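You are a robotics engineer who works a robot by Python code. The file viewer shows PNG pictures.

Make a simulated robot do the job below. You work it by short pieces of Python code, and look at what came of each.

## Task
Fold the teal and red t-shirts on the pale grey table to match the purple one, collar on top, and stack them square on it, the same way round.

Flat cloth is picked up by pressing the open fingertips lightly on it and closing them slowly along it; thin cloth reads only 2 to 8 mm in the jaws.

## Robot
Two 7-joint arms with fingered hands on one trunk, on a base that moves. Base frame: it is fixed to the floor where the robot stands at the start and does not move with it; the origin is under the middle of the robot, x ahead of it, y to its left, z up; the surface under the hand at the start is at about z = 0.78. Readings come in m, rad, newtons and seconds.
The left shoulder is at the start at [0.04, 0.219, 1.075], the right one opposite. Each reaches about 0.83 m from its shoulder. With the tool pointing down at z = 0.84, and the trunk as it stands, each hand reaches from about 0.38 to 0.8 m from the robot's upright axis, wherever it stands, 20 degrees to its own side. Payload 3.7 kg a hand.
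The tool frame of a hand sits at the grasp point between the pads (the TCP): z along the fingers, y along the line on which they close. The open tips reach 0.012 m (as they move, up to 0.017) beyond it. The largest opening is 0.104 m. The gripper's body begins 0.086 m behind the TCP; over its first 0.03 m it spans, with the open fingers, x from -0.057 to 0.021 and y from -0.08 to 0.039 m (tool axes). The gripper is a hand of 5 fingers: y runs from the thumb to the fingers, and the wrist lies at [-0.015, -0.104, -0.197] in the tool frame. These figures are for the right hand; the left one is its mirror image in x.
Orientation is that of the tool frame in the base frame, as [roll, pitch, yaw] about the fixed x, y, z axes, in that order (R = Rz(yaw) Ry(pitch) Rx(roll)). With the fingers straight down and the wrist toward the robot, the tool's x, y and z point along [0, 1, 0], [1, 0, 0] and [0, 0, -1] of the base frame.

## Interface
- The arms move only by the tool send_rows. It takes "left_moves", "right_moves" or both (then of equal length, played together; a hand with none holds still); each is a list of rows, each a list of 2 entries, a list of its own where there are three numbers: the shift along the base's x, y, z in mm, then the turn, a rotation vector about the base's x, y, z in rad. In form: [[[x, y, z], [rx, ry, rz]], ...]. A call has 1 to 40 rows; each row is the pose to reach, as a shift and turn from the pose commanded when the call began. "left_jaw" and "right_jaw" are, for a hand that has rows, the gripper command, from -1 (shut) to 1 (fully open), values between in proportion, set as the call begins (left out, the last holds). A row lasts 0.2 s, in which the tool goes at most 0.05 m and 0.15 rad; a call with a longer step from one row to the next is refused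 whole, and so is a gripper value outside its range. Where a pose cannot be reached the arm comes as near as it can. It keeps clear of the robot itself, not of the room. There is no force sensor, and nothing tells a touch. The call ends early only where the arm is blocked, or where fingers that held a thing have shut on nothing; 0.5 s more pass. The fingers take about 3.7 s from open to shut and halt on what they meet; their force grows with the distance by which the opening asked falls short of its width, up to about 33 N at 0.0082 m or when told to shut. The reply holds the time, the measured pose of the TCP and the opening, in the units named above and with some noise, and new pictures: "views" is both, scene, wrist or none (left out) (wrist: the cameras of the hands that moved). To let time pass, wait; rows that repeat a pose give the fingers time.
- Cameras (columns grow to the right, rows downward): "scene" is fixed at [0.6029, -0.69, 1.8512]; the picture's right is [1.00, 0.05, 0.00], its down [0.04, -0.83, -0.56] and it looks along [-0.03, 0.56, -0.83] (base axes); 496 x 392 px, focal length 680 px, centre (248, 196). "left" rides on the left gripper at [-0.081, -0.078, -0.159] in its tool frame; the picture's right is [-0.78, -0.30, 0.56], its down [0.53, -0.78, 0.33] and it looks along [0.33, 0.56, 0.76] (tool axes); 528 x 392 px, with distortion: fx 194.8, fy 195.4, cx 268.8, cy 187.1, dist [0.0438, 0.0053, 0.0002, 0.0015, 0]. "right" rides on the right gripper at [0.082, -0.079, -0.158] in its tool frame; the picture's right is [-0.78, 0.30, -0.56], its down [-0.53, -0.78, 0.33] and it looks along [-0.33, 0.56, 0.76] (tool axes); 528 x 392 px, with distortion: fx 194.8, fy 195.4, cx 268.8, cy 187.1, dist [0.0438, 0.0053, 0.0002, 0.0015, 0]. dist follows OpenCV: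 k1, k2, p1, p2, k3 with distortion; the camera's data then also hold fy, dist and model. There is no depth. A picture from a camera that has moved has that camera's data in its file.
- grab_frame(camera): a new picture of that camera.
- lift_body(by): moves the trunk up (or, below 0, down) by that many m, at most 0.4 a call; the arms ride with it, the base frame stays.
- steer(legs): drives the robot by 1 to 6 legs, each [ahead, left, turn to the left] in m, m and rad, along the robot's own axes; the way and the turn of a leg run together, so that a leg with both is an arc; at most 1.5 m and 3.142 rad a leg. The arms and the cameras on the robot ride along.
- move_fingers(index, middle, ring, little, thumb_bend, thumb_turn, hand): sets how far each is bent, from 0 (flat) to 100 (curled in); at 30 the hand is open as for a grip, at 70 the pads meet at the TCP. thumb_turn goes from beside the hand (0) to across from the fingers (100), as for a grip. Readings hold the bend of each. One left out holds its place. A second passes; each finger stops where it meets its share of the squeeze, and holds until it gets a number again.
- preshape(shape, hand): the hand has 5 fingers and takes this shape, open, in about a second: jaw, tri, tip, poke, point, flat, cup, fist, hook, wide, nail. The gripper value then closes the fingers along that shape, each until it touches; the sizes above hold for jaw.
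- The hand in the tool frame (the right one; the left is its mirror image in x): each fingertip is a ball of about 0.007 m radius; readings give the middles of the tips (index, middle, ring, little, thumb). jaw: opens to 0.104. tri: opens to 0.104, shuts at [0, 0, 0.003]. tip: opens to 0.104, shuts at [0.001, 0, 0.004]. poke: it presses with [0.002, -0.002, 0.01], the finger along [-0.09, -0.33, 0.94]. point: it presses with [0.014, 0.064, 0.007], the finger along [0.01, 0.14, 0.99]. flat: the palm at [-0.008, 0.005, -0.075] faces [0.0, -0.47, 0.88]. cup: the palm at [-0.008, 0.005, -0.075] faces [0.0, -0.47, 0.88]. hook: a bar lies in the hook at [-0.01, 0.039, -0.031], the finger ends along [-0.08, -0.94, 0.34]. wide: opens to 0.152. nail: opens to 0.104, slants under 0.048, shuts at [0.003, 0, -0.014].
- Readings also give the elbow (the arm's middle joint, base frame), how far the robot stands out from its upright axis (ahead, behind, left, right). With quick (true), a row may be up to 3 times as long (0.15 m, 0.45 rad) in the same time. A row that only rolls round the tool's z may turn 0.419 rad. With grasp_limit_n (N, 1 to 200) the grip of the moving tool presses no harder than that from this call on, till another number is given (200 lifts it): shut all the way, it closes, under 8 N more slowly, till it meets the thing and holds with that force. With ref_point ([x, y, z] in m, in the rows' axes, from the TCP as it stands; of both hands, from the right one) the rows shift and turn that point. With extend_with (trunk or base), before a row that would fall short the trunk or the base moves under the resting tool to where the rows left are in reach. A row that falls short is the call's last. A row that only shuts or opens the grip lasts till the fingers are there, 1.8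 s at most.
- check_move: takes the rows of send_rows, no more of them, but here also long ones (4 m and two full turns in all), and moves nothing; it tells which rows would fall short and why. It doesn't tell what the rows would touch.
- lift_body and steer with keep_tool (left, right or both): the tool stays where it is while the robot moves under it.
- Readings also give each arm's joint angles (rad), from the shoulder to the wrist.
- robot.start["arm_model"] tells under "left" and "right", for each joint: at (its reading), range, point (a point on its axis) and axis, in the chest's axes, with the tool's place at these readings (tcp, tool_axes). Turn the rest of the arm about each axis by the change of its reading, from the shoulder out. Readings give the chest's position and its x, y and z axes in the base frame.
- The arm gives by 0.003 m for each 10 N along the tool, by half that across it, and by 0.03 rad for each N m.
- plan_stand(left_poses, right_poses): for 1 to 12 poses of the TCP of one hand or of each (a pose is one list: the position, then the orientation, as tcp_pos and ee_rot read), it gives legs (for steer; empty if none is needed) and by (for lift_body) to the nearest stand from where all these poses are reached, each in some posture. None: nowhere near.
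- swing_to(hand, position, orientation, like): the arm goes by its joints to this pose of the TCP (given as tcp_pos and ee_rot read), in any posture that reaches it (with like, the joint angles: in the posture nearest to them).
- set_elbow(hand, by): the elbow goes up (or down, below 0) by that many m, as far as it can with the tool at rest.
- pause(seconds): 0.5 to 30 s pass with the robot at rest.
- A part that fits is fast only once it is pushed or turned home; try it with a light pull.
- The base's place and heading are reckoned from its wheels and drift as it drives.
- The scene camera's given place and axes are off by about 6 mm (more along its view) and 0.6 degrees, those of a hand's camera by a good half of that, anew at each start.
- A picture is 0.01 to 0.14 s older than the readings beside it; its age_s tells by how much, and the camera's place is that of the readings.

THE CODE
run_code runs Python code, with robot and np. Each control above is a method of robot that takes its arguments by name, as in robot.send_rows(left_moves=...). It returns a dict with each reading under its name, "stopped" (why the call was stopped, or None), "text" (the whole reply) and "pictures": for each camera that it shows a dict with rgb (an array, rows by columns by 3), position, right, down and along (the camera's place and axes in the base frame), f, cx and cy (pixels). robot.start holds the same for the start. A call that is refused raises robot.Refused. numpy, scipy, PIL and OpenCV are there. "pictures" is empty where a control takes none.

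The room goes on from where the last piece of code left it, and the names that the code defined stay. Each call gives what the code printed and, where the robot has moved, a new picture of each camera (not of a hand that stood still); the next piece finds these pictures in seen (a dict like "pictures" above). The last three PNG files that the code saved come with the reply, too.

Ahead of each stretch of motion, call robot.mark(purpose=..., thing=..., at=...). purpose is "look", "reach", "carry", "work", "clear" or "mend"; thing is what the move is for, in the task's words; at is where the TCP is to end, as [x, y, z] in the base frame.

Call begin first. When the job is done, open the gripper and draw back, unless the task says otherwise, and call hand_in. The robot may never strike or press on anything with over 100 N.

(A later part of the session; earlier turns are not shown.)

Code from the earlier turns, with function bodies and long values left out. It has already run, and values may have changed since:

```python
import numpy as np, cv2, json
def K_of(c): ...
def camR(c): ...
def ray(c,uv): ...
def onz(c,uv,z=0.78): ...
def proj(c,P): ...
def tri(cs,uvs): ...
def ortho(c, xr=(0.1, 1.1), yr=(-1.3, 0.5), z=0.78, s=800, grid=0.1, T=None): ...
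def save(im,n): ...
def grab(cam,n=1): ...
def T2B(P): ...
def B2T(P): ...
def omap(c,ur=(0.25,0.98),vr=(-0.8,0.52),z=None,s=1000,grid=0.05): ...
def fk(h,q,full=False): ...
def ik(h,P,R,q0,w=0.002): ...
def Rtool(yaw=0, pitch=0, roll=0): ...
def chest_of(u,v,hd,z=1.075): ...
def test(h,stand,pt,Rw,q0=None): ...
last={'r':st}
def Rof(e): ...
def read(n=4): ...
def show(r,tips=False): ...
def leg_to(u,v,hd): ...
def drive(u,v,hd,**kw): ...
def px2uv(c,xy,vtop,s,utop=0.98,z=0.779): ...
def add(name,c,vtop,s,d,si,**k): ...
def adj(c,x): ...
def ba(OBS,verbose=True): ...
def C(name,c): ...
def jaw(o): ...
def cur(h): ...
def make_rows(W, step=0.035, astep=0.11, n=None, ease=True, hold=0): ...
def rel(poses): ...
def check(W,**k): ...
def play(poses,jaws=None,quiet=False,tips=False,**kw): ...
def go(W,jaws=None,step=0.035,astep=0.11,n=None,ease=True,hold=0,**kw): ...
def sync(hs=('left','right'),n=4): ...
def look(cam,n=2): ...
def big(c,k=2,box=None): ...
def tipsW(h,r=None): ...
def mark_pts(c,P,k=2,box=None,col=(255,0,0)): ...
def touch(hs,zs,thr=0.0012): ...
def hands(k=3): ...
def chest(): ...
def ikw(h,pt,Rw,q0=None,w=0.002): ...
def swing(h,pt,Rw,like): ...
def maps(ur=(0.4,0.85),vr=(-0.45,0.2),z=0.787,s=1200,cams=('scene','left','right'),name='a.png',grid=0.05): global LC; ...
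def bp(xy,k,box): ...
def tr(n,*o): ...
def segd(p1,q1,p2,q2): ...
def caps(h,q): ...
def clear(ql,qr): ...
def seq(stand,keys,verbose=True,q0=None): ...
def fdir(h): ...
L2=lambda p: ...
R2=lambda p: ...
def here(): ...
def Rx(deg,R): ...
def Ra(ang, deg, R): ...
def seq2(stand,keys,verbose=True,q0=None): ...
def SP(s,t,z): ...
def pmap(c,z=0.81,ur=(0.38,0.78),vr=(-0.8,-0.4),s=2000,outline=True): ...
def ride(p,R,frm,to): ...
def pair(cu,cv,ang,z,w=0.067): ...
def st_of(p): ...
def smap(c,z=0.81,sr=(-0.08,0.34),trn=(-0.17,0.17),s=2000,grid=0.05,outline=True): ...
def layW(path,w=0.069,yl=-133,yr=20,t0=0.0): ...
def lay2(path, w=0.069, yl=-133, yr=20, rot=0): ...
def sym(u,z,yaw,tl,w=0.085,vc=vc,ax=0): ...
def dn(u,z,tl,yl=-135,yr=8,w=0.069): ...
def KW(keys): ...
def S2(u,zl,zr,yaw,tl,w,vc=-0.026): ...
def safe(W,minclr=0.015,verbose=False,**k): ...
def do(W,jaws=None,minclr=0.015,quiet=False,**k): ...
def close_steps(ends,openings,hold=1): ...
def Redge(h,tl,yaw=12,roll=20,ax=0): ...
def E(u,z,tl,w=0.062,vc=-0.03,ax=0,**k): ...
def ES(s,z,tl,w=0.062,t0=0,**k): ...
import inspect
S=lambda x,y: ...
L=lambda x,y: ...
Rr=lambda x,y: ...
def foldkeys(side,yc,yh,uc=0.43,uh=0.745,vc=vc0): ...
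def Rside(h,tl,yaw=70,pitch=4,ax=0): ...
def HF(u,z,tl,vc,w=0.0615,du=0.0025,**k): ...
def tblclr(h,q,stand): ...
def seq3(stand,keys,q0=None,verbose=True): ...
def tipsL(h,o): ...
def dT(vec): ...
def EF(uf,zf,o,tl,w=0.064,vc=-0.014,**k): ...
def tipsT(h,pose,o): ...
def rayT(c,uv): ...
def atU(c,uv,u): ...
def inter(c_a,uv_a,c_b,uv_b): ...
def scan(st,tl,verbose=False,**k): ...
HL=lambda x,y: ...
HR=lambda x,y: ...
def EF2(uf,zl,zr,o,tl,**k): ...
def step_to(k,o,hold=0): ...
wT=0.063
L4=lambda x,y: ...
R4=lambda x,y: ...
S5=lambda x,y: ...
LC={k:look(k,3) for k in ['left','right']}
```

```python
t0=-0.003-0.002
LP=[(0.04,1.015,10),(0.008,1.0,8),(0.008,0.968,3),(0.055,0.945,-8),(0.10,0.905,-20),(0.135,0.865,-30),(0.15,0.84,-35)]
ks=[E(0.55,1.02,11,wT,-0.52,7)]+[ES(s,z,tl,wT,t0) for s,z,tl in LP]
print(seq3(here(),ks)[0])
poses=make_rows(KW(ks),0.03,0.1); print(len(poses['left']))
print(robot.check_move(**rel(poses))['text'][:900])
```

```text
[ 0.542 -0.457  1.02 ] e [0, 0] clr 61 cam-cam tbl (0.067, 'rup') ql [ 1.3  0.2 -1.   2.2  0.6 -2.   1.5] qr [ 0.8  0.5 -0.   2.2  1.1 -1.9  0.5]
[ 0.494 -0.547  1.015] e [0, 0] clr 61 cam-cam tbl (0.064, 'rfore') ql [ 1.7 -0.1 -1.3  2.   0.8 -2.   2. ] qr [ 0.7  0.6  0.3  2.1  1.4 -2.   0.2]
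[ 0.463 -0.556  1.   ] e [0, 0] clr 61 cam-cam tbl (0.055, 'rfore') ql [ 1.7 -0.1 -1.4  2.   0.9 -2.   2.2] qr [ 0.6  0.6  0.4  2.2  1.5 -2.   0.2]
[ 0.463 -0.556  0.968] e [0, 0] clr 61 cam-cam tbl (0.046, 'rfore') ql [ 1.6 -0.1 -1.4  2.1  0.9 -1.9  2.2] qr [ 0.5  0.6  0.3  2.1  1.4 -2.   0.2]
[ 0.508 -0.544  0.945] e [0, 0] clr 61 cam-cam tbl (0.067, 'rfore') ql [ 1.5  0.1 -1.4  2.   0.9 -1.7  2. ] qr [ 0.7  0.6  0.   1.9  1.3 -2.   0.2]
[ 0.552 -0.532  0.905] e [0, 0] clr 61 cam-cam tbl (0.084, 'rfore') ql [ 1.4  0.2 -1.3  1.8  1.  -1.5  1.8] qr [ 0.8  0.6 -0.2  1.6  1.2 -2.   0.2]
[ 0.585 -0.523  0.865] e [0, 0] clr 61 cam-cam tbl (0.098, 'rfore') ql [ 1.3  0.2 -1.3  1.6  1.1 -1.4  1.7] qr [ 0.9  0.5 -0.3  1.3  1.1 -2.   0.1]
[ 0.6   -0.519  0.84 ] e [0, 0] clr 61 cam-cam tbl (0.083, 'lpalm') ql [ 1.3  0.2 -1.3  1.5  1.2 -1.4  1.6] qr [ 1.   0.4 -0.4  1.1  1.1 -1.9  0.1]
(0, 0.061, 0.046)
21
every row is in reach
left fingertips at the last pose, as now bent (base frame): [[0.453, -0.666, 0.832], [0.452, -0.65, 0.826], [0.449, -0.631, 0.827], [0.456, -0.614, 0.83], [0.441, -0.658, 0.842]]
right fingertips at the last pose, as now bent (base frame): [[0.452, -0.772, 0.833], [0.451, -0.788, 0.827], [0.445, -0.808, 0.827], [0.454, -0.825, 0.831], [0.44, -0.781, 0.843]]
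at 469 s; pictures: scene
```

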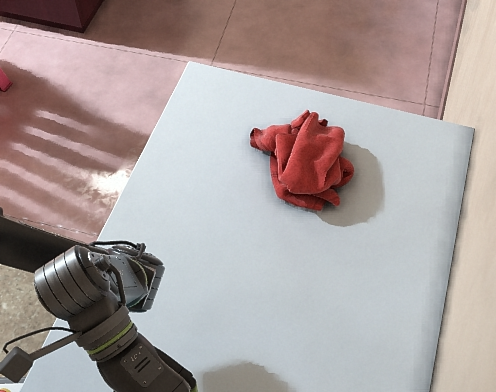

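```python
r=robot.set_elbow(hand='right',by=0.12); last['r']=r
ks=[E(0.55,1.02,11,wT,-0.52,7)]+[ES(s,z,tl,wT,t0) for s,z,tl in [(0.04,1.012,10),(0.008,0.99,6)]]
r=do(KW(ks),step=0.022,astep=0.07,hold=2)
print(B2T(last['r']['left_elbow']),B2T(last['r']['right_elbow']))
LC={k:look(k,3) for k in ['left','right']}
save(np.hstack([smap(LC['left']),smap(LC['right'])]),'a.png')
```

```text
17 rows clr 60 cam-cam (now 60) ikerr 0 | every row is in reach 
t 474.8 stopped None
  left T [ 0.4622 -0.5557  0.9901] err mm [-0.5  0.2  0.1] rot err [ 0.003 -0.002 -0.001] open 0.0046 q [ 1.7  -0.1  -1.38  2.07  0.91 -1.94  2.17]
  right T [ 0.4942 -0.678   0.9902] err mm [-1.1 -0.4  0.2] rot err [ 0.005 -0.002 -0.   ] open 0.0013 q [ 1.    1.6  -0.73  2.16  1.98 -0.94  0.1 ]
  base T [ 0.129 -0.395] -3.2 chest z 1.0761
[ 0.487 -0.245  1.12 ] [ 0.152 -0.933  1.087]
at 475 s; pictures: scene, right, left, a.png
```

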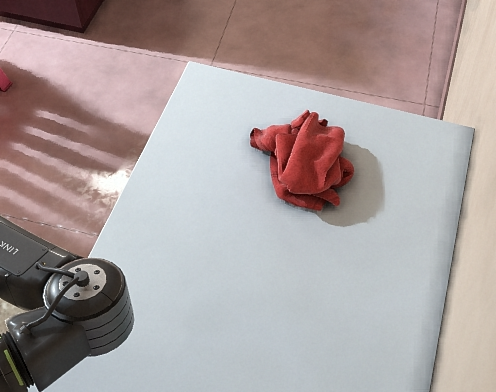

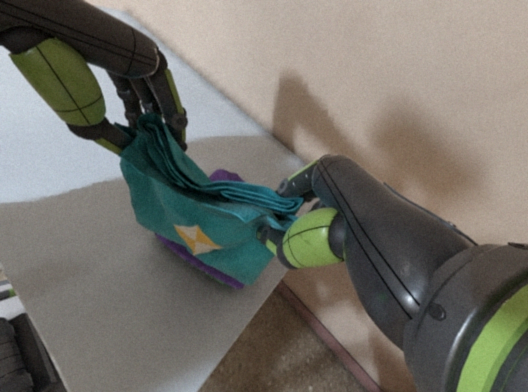

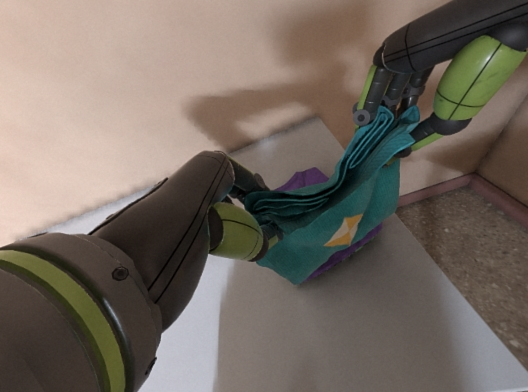

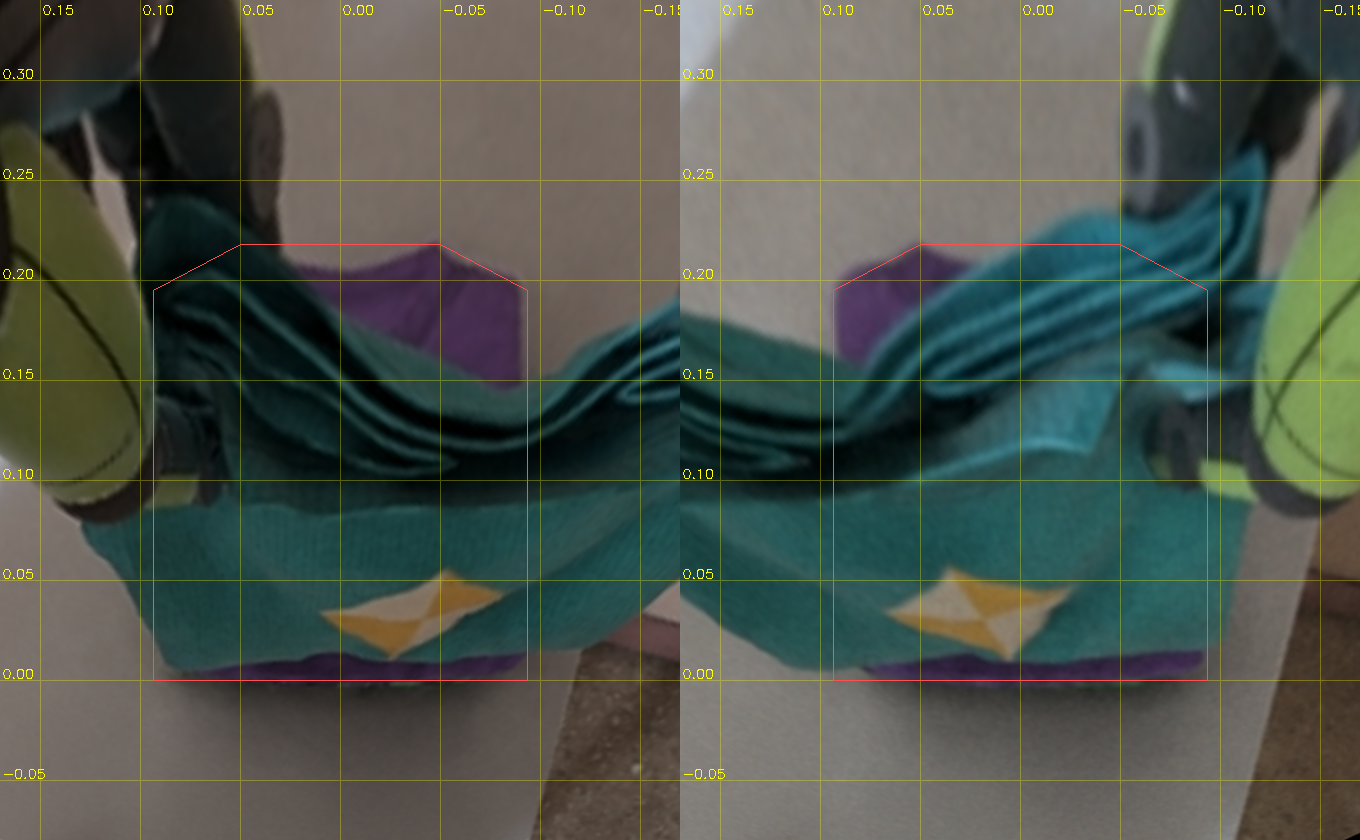

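```python
t0=-0.002
ks=[ES(s,z,tl,wT,t0) for s,z,tl in [(0.009,0.966,2),(0.045,0.945,-7),(0.09,0.908,-18)]]
r=do(KW(ks),step=0.016,astep=0.06,hold=1)
LC={k:look(k,3) for k in ['left','right']}
save(np.hstack([smap(LC['left'],0.815),smap(LC['right'],0.815)]),'a.png')
```

```text
11 rows clr 61 cam-cam (now 62) ikerr 0 | every row is in reach 
t 477.5 stopped None
  left T [ 0.5414 -0.531   0.9079] err mm [ 0.3  0.5 -0.1] rot err [ 0.003 -0.004 -0.001] open 0.0046 q [ 1.52  0.2  -1.43  1.87  1.07 -1.47  1.95]
  right T [ 0.5731 -0.6539  0.9081] err mm [-0.6 -0.7  0.1] rot err [ 0.     0.001 -0.004] open 0.0013 q [ 1.14  1.02 -0.88  1.72  1.67 -1.44  0.29]
  base T [ 0.129 -0.395] -3.2 chest z 1.0763
at 478 s; pictures: scene, right, left, a.png
```

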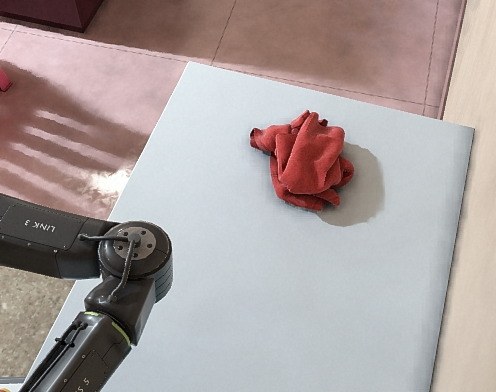

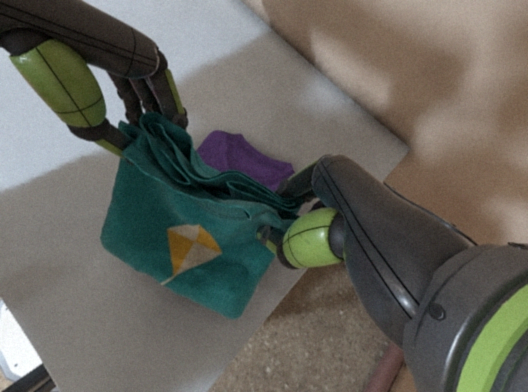

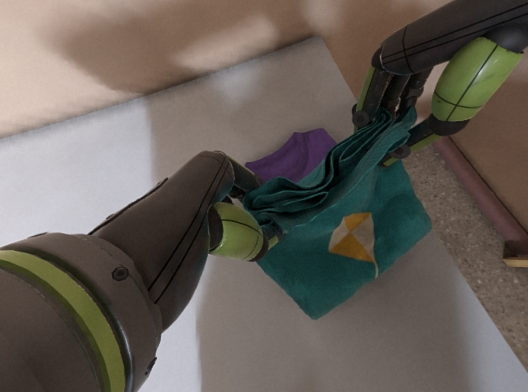

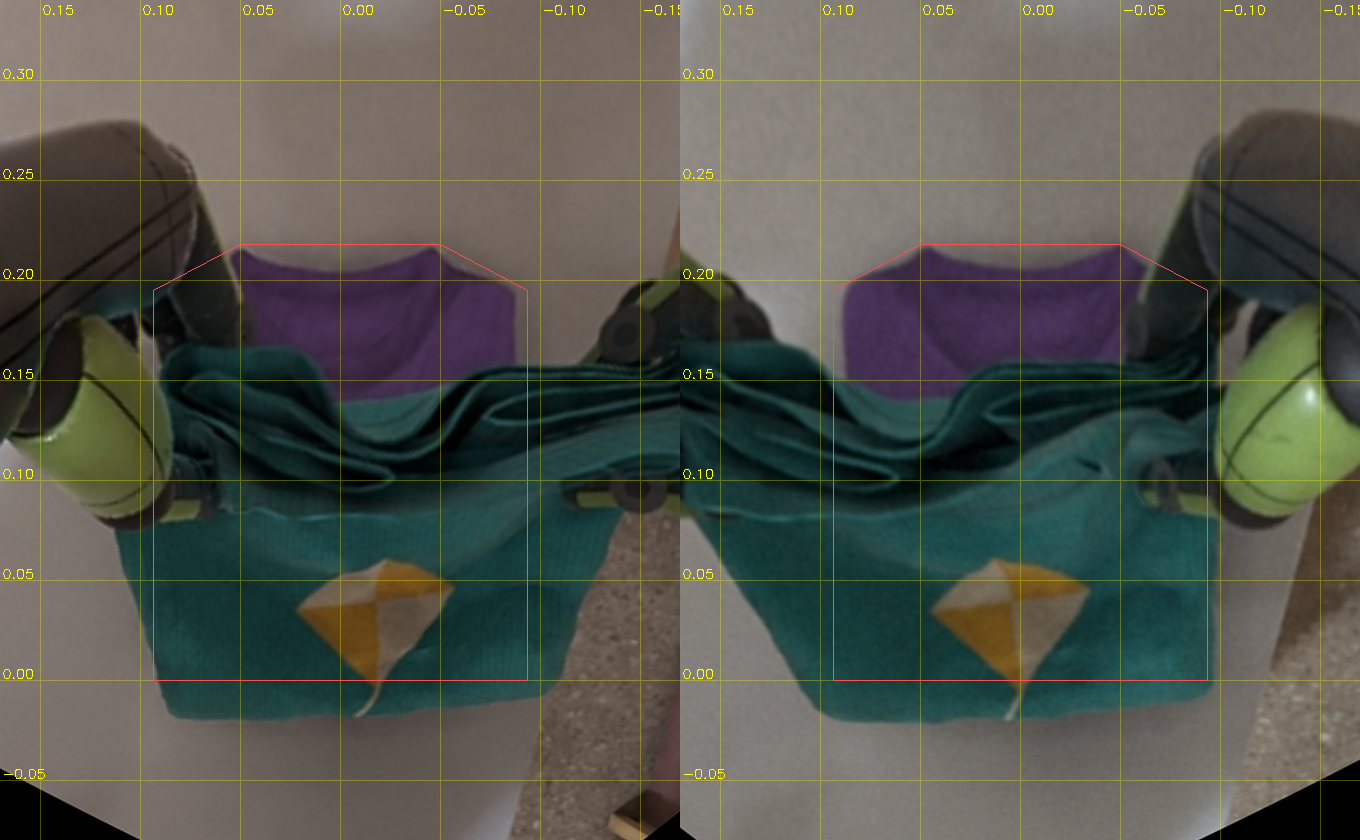

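```python
ks=[ES(s,z,tl,wT,t0) for s,z,tl in [(0.128,0.872,-28),(0.152,0.845,-35)]]
r=do(KW(ks),step=0.014,astep=0.06,hold=1)
LC={k:look(k,3) for k in ['left','right']}
save(np.hstack([smap(LC['left'],0.825),smap(LC['right'],0.825)]),'a.png')
print(np.round([st_of(p) for p in B2T(tipsW('left'))],3).tolist())
```

```text
9 rows clr 61 cam-cam (now 61) ikerr 0 | every row is in reach 
t 484.1 stopped None
  left T [ 0.6006 -0.5154  0.8444] err mm [-0.3 -0.2 -0.6] rot err [ 0.002 -0.004 -0.   ] open 0.0046 q [ 1.37  0.25 -1.4   1.51  1.29 -1.28  1.6 ]
  right T [ 0.6325 -0.6377  0.8453] err mm [-1.  -0.8  0.3] rot err [ 0.    -0.002  0.001] open 0.0013 q [ 1.24  0.66 -1.04  1.17  1.59 -1.63  0.17]
  base T [ 0.129 -0.395] -3.2 chest z 1.0753
[[0.159, 0.05, 0.838], [0.158, 0.067, 0.831], [0.154, 0.085, 0.831], [0.162, 0.102, 0.834], [0.146, 0.06, 0.847]]
at 484 s; pictures: scene, right, left, a.png
```

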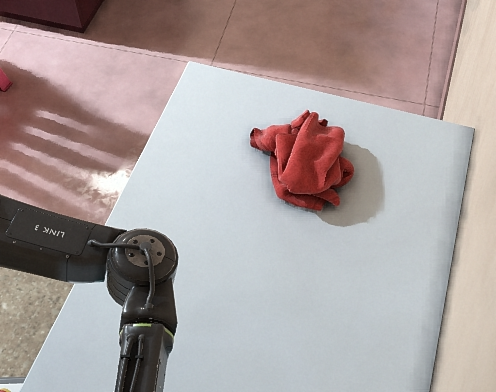

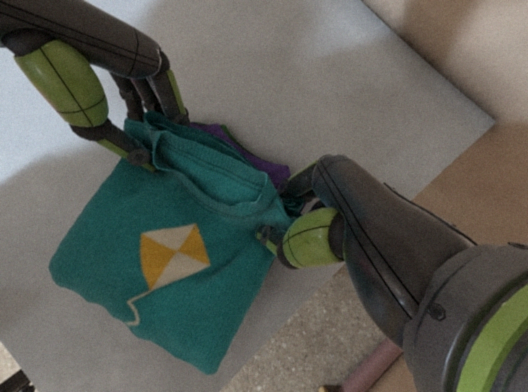

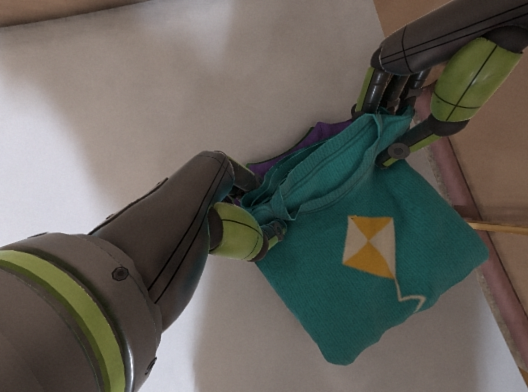

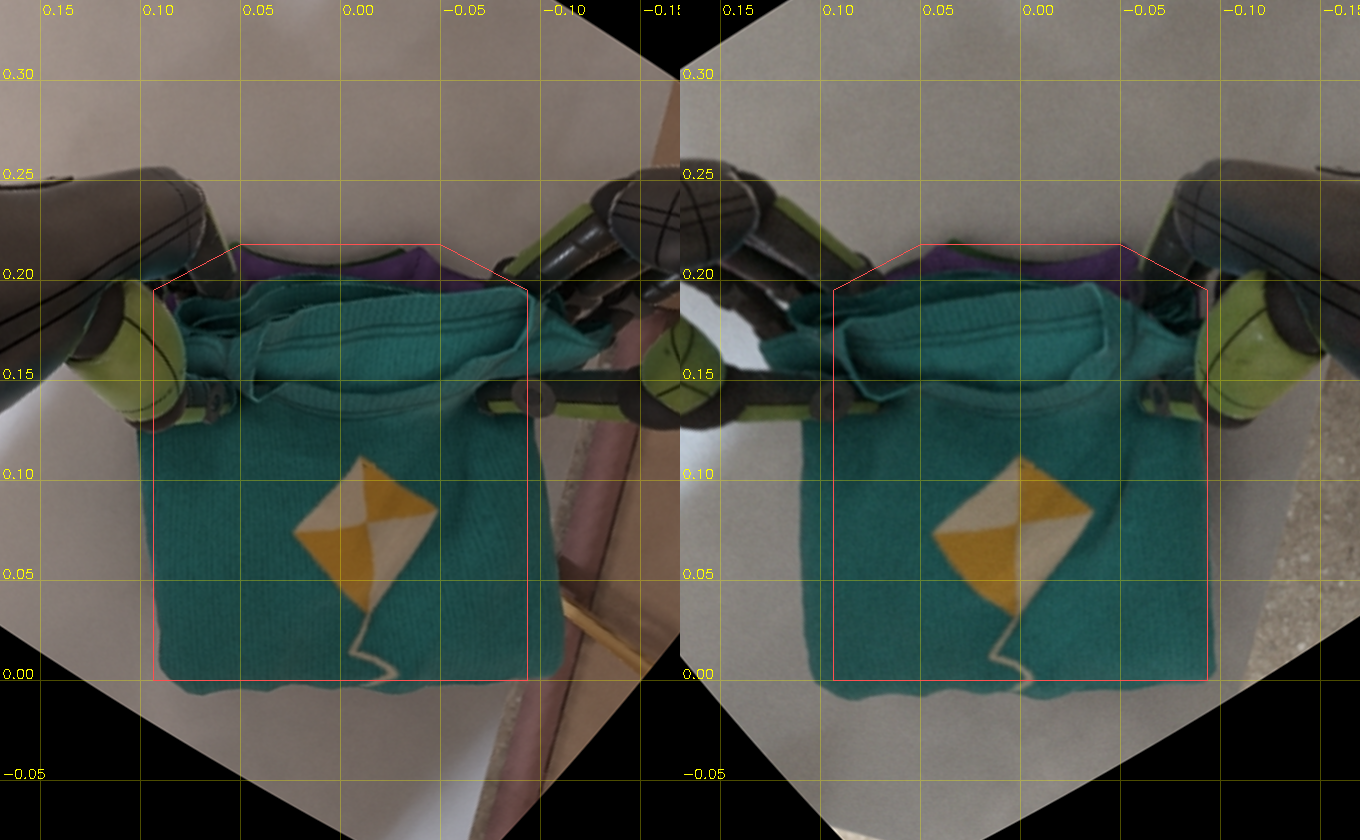

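```python
r=do(KW([ES(0.158,0.841,-35,wT,t0)]),n=1,quiet=True)
robot.mark(purpose='clear',thing='teal t-shirt on the stack',at=T2B(SP(0.222,0.06,0.852)).tolist())
r=step_to(ES(0.160,0.846,-35,wT,t0),0.018)
r=step_to(ES(0.163,0.851,-35,wT,t0),0.036)
r=do(KW([ES(0.224,0.851,-30,wT,t0)]),step=0.012,hold=1)
LC={k:look(k,3) for k in ['left','right']}
save(np.hstack([smap(LC['left'],0.832),smap(LC['right'],0.832)]),'a.png')
```

```text
1 rows clr 61 cam-cam (now 61) ikerr 0 | every row is in reach 
0.018 0.0152 0.0155 [[0.622, 0.837], [0.618, 0.83], [0.594, 0.851]] [[0.649, 0.837], [0.652, 0.831], [0.628, 0.851]] None
0.036 0.0347 0.036 [[0.633, 0.839], [0.629, 0.832], [0.588, 0.862]] [[0.659, 0.838], [0.663, 0.83], [0.622, 0.862]] None
8 rows clr 61 cam-cam (now 60) ikerr 0 | every row is in reach 
t 488.7 stopped None
  left T [ 0.6711 -0.4961  0.8514] err mm [0.7 0.2 0.4] rot err [-0.001 -0.007 -0.003] open 0.0353 q [ 1.41  0.22 -1.39  1.3   1.29 -1.23  1.39]
  right T [ 0.7032 -0.6187  0.8513] err mm [ 0.2 -0.6  0.3] rot err [-0.003  0.     0.003] open 0.0366 q [ 1.34  0.44 -1.04  0.77  1.52 -1.58 -0.03]
  base T [ 0.129 -0.395] -3.2 chest z 1.0759
at 489 s; pictures: scene, right, left, a.png
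```

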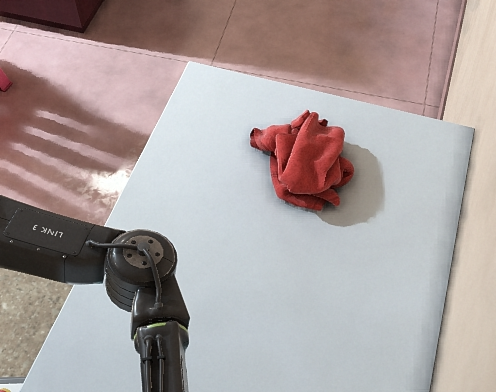

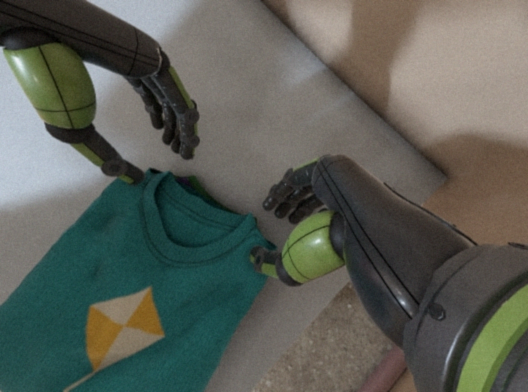

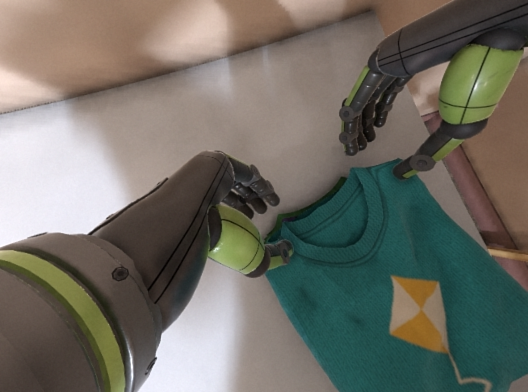

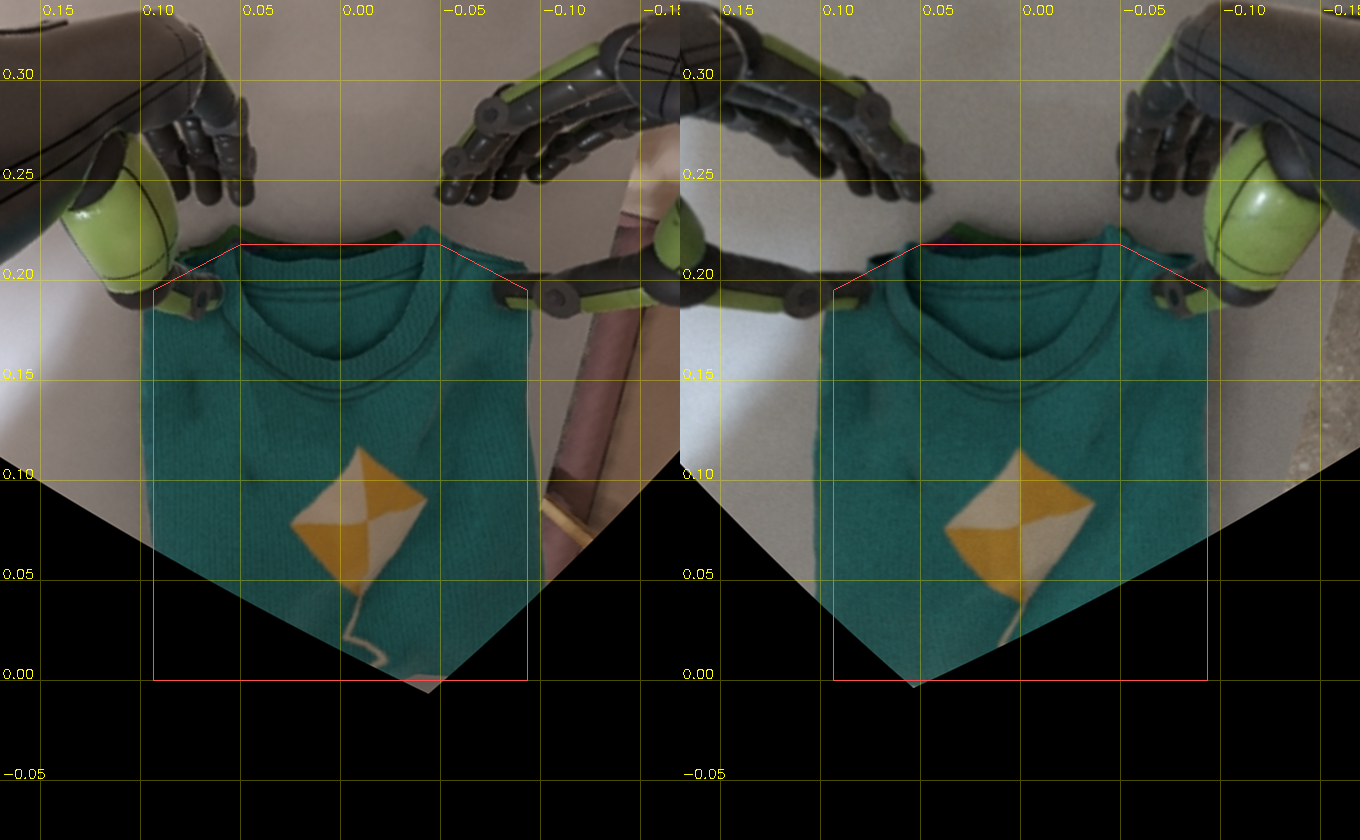

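```python
ks=[ES(0.222,0.90,-22,0.068,t0),ES(0.15,0.965,-5,0.075,0.02),ES(0.06,0.985,8,0.085,0.04)]
r=do(KW(ks),step=0.03,astep=0.1,hold=1)
LC={k:look(k,3) for k in ['left','right']}
save(np.hstack([smap(LC['left'],0.835),smap(LC['right'],0.835)]),'a.png')
```

```text
12 rows clr 63 cam-cam (now 62) ikerr 0 | every row is in reach 
t 491.8 stopped None
  left T [ 0.4956 -0.4768  0.9854] err mm [0.2 0.8 0.4] rot err [ 0.    -0.003  0.   ] open 0.0353 q [ 1.8   0.2  -1.48  2.27  0.95 -1.78  2.18]
  right T [ 0.5392 -0.6422  0.9847] err mm [-0.2 -0.5 -0.3] rot err [ 0.005  0.001 -0.001] open 0.037 q [ 1.02  1.35 -0.71  2.11  1.74 -1.    0.27]
  base T [ 0.129 -0.395] -3.2 chest z 1.0761
at 492 s; pictures: scene, right, left, a.png
```

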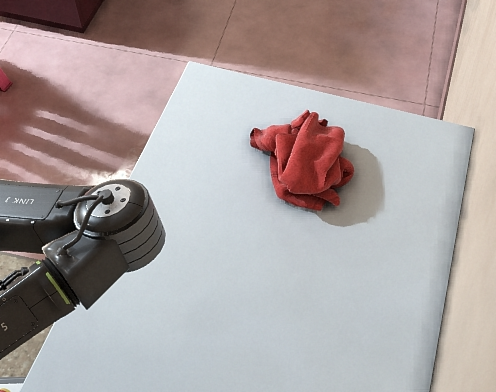

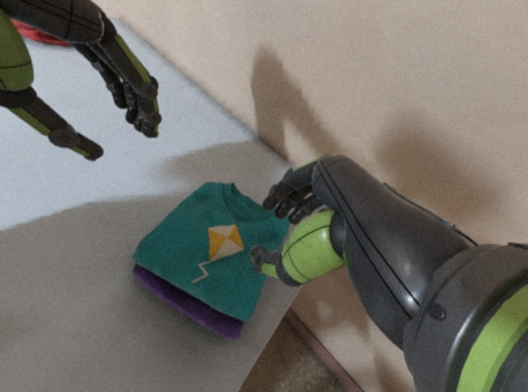

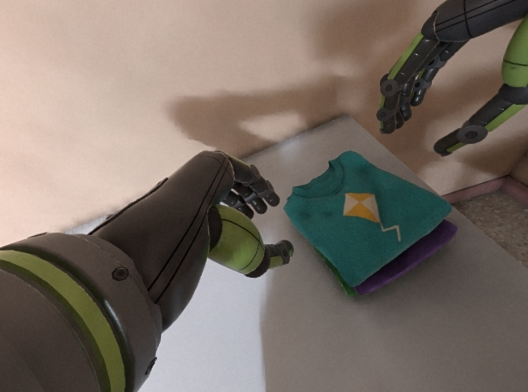

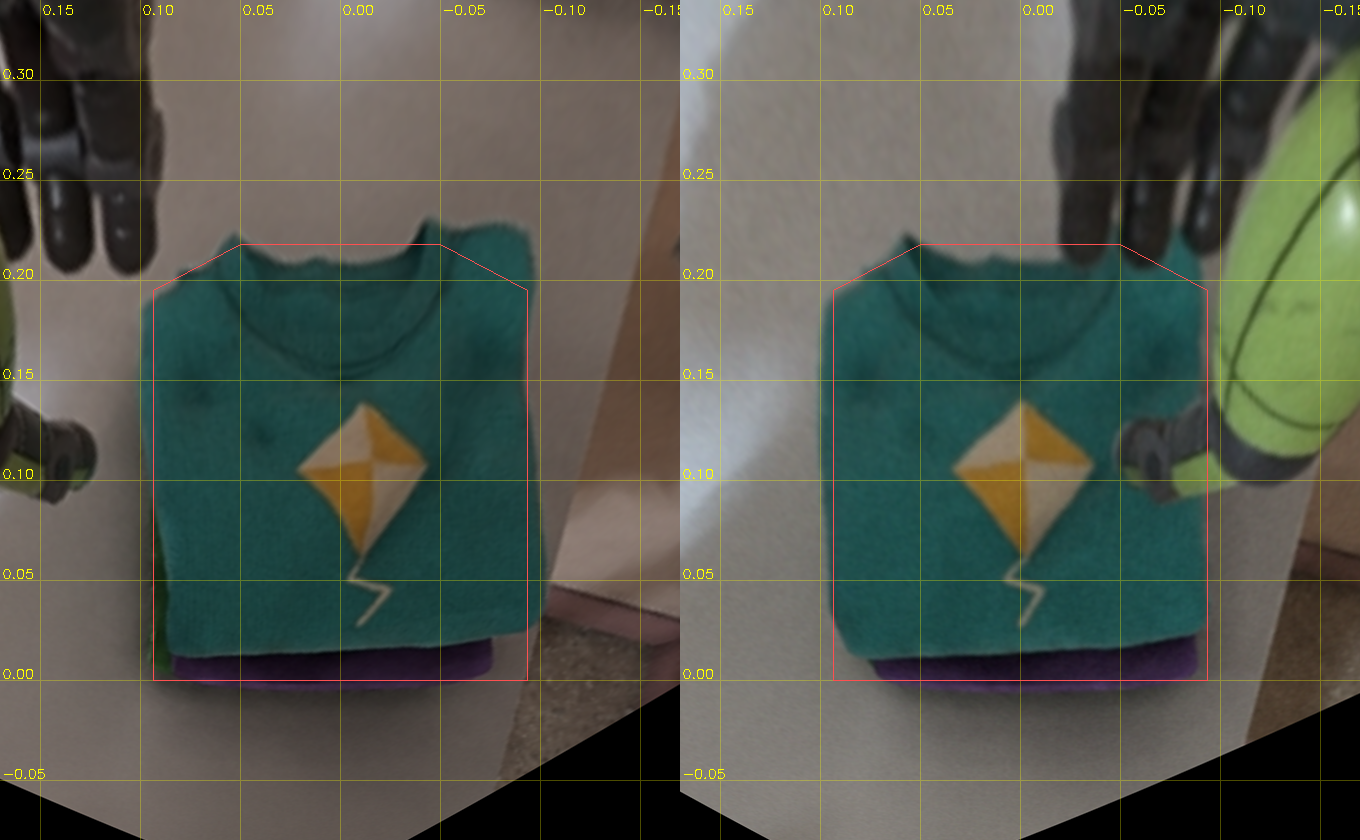

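```python
def sm2px(c,xy,z,off=0):
    s_=0.34-xy[1]/2000; t_=0.17-(xy[0]-off)/2000
    P=T2B(SP(s_,t_,z)); return proj(c,P)
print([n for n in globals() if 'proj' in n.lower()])
def smtri(n,a,b,z=0.835):
    pa=np.squeeze(sm2px(LC['left'],a,z)); pb=np.squeeze(sm2px(LC['right'],b,z,680))
    P,e=tri([LC['left'],LC['right']],[pa,pb]); print(n,np.round(st_of(B2T(P)),3),np.round(np.array(e)*1000,1))
smtri('kite top',(363,402),(1022,401)); smtri('kite bottom',(361,555),(1024,558)); smtri('tail end',(358,626),(1019,627)); smtri('kite L',(297,469),(952,469)); smtri('kite R',(428,466),(1094,465))
smtri('collar tip L',(235,235),(907,233)); smtri('neck front',(345,372),(1010,372)); smtri('near L',(175,654),(858,656)); smtri('near R',(545,622),(1205,628)); smtri('shoulder L',(147,302),(828,300))
save(np.hstack([big(LC['left'],5,(270,130,470,320)),big(LC['right'],5,(115,160,315,350))]),'a.png')
```

```text
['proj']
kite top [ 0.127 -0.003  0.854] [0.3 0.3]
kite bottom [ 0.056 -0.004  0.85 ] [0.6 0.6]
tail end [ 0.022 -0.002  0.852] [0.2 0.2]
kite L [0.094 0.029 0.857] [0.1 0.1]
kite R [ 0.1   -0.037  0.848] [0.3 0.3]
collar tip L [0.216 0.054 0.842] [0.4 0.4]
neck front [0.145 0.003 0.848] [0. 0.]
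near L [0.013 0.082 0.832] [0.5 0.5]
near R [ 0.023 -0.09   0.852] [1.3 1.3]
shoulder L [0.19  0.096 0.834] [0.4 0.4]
at 492 s; pictures: a.png
```

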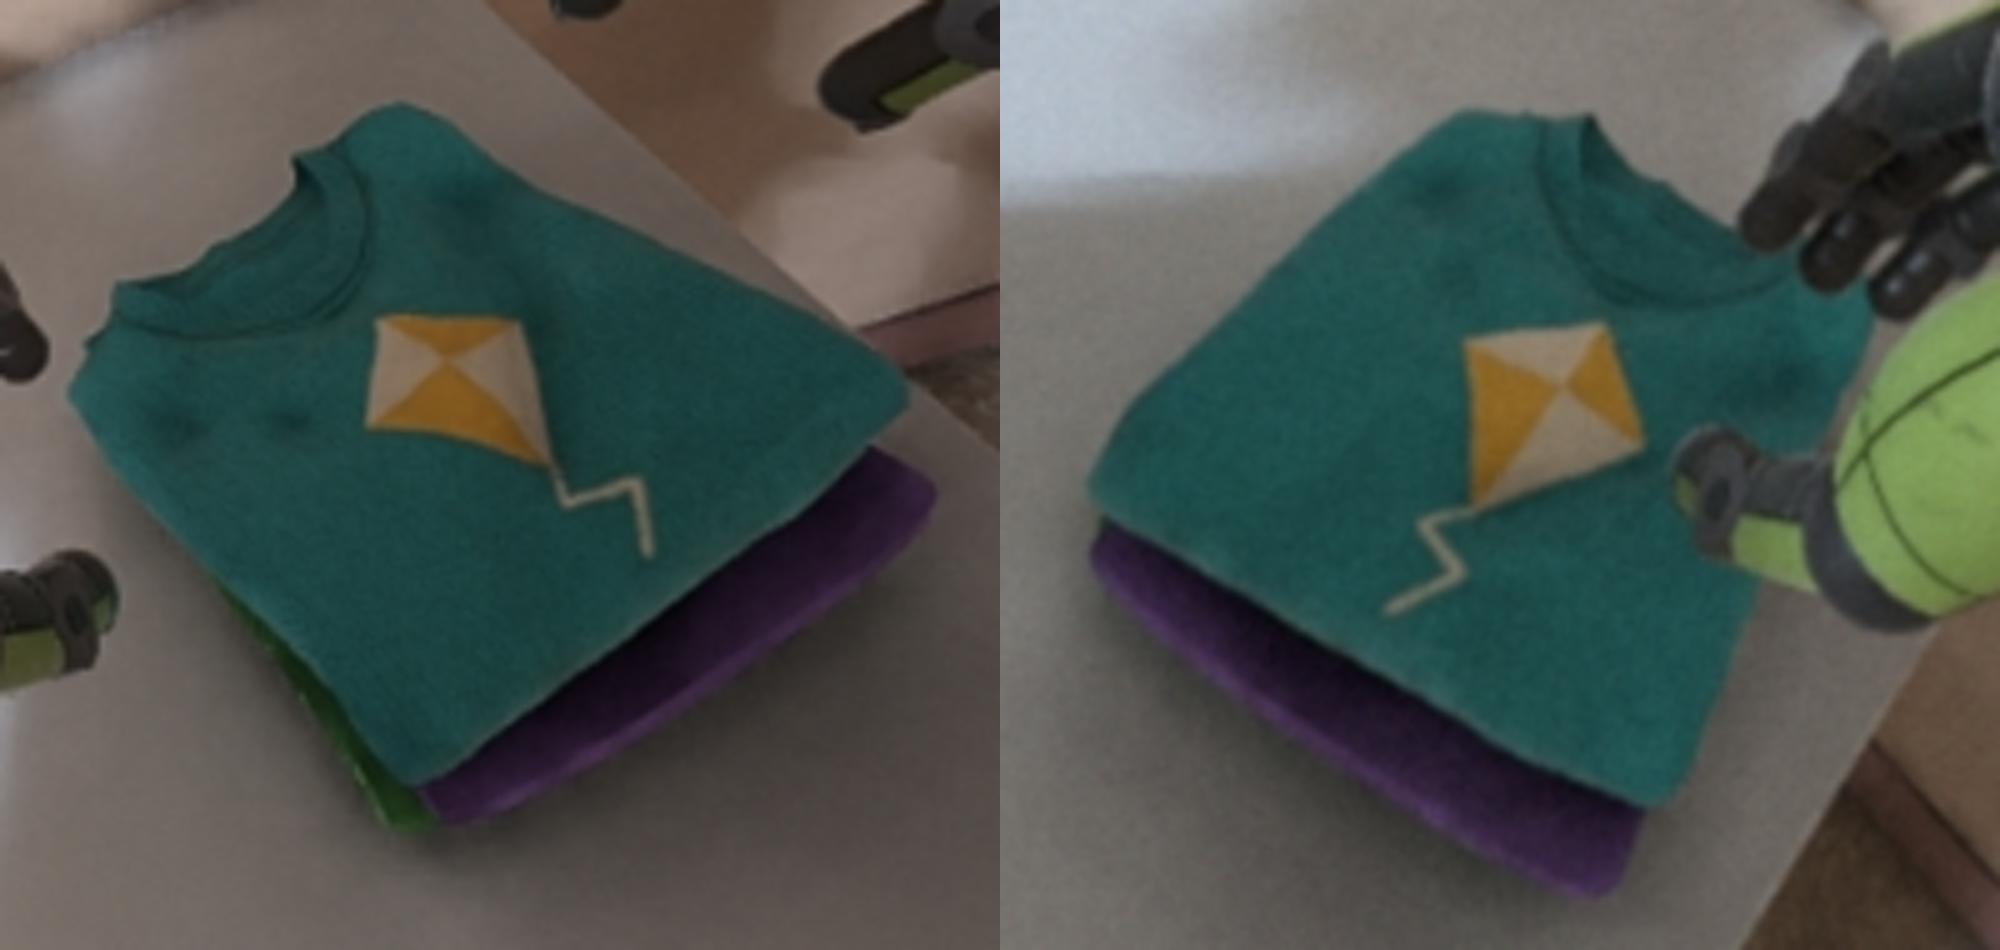

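```python
robot.mark(purpose='work',thing='teal t-shirt: pat it flat on the stack',at=T2B(SP(0.07,0.0,0.77)).tolist())
r=robot.preshape(shape='flat',hand='right'); last['r']=r
ft=np.array(r['right_fingertips']); print(ft, r['right_bend'])
nrm=np.array([0,-0.47,0.883]); palm=np.array([-0.008,0.005,-0.075]); alongF=np.array([0,0.883,0.47])
print('below palm plane',((ft-palm)@nrm).round(3),'along',((ft-palm)@alongF).round(3))
def PALM(s,t,z,tl=28,yaw=15,h='right'):
    R=Ra(yaw,tl,Rtool(yaw,0)); m=np.array([1 if h=='right' else -1,1,1])
    return (tuple(np.array(SP(s,t,z))-dT(R@(palm*m))),R)
Lw=((0.53,-0.28,0.98),Rtool(-20,8))
ks=[[Lw,PALM(0.04,0,0.93)],[Lw,PALM(0.04,0,0.83)]]
print(seq3(here(),ks)[0])
```

```text
[[ 0.012  0.094 -0.023]
 [-0.01   0.099 -0.013]
 [-0.032  0.094 -0.019]
 [-0.054  0.07  -0.03 ]
 [ 0.045  0.053 -0.046]] [2.0, 6.0, 3.0, 10.0, 33.0, 15.0]
below palm plane [0.004 0.011 0.007 0.009 0.003] along [0.103 0.112 0.105 0.078 0.056]
[ 0.53 -0.28  0.98] e [0, 12] clr 228 cam-cam tbl (0.112, 'rpalm') ql [ 1.8  1.  -1.4  2.4  1.2 -1.4  1.2] qr [ 0.2  1.  -0.5  2.5  0.3 -1.   0.8]
[ 0.53 -0.28  0.98] e [0, 0] clr 292 cam-cam tbl (0.016, 'rpalm') ql [ 1.8  1.  -1.4  2.4  1.2 -1.4  1.2] qr [-0.   0.9 -0.5  2.3 -0.  -0.8  0.9]
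(12, 0.228, 0.016)
at 493 s; pictures: scene, right
```

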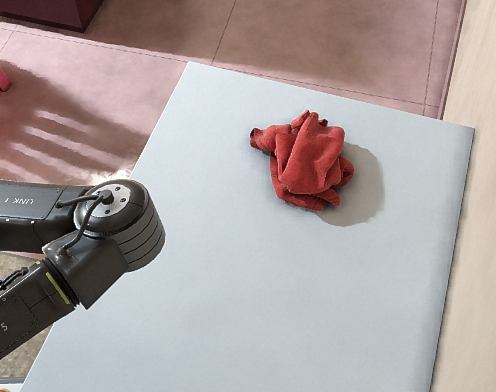

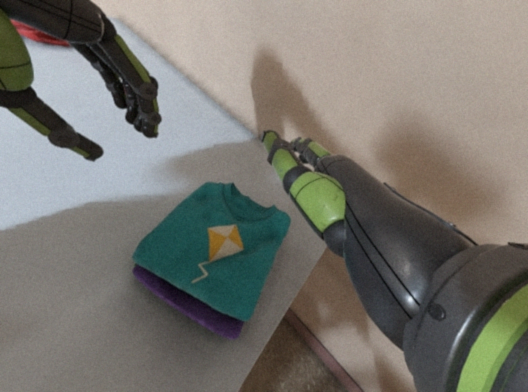

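```python
ks=[[((0.52,-0.36,0.985),Rtool(-12,8)),PALM(0.06,-0.025,0.965,22)],[Lw,PALM(0.04,0.005,0.885,33)]]
r=do(KW(ks),step=0.03,astep=0.1,hold=1)
print(B2T(last['r']['right_elbow']), np.round([st_of(p) for p in B2T(tipsW('right'))],3).tolist())
```

```text
11 rows clr 100 cam-cam (now 107) ikerr 0 | every row is in reach 
t 495.5 stopped None
  left T [ 0.5297 -0.2794  0.9804] err mm [-0.3  0.6  0.4] rot err [-0.003 -0.003  0.001] open 0.0353 q [ 1.8   1.   -1.44  2.44  1.17 -1.37  1.2 ]
  right T [ 0.5399 -0.5815  0.8192] err mm [-0.7 -0.  -0.2] rot err [-0.  0.  0.] open 0.0 q [ 0.36  1.13 -0.94  2.43 -0.21 -0.88  1.27]
  base T [ 0.129 -0.395] -3.2 chest z 1.0769
[ 0.206 -0.899  0.941] [[0.143, 0.025, 0.892], [0.155, 0.002, 0.893], [0.145, -0.02, 0.893], [0.12, -0.043, 0.891], [0.098, 0.053, 0.889]]
at 495 s; pictures: scene, right, left
```

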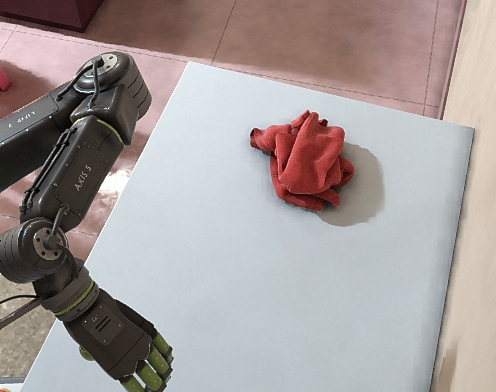

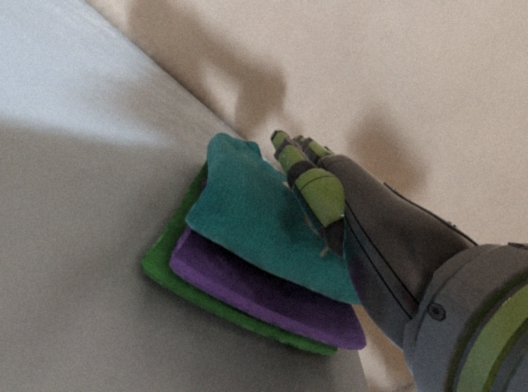

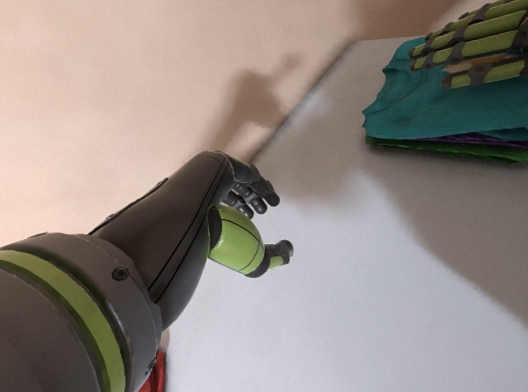

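```python
c0r=look('right',3); c0l=look('left',2)
r=robot.set_elbow(hand='right',by=0.05); last['r']=r
r=do({'right':[PALM(0.04,0.005,0.822,33)]},step=0.014,hold=2)
print(B2T(last['r']['right_elbow']), np.round([st_of(p) for p in B2T(tipsW('right'))],3).tolist())
c1r=look('right',3); c1l=look('left',2)
save(np.vstack([np.hstack([big(c0r,3,(120,110,400,370)),big(c1r,3,(120,110,400,370))]),np.hstack([big(c0l,4,(318,20,528,190)),big(c1l,4,(318,20,528,190))])]),'a.png')
```

```text
8 rows clr 262 cam-cam (now 258) ikerr 0 | every row is in reach 
!!  None ['right']
t 498.7 stopped None
  left T [ 0.5274 -0.2785  0.9812] err mm [-2.6  1.5  1.2] rot err [-0.004 -0.004  0.003] open 0.0353 q [ 1.8   1.   -1.44  2.44  1.17 -1.37  1.2 ]
  right T [ 0.5375 -0.5791  0.7707] err mm [-3.1  2.4 14.3] rot err [0.01  0.011 0.005] open 0.0 q [ 0.72  1.15 -1.48  2.32 -0.48 -0.88  1.62]
  base T [ 0.129 -0.395] -3.2 chest z 1.0763
[ 0.24  -0.902  0.967] [[0.142, 0.027, 0.844], [0.152, 0.006, 0.844], [0.144, -0.017, 0.843], [0.118, -0.04, 0.842], [0.096, 0.056, 0.842]]
at 499 s; pictures: scene, right, a.png
```

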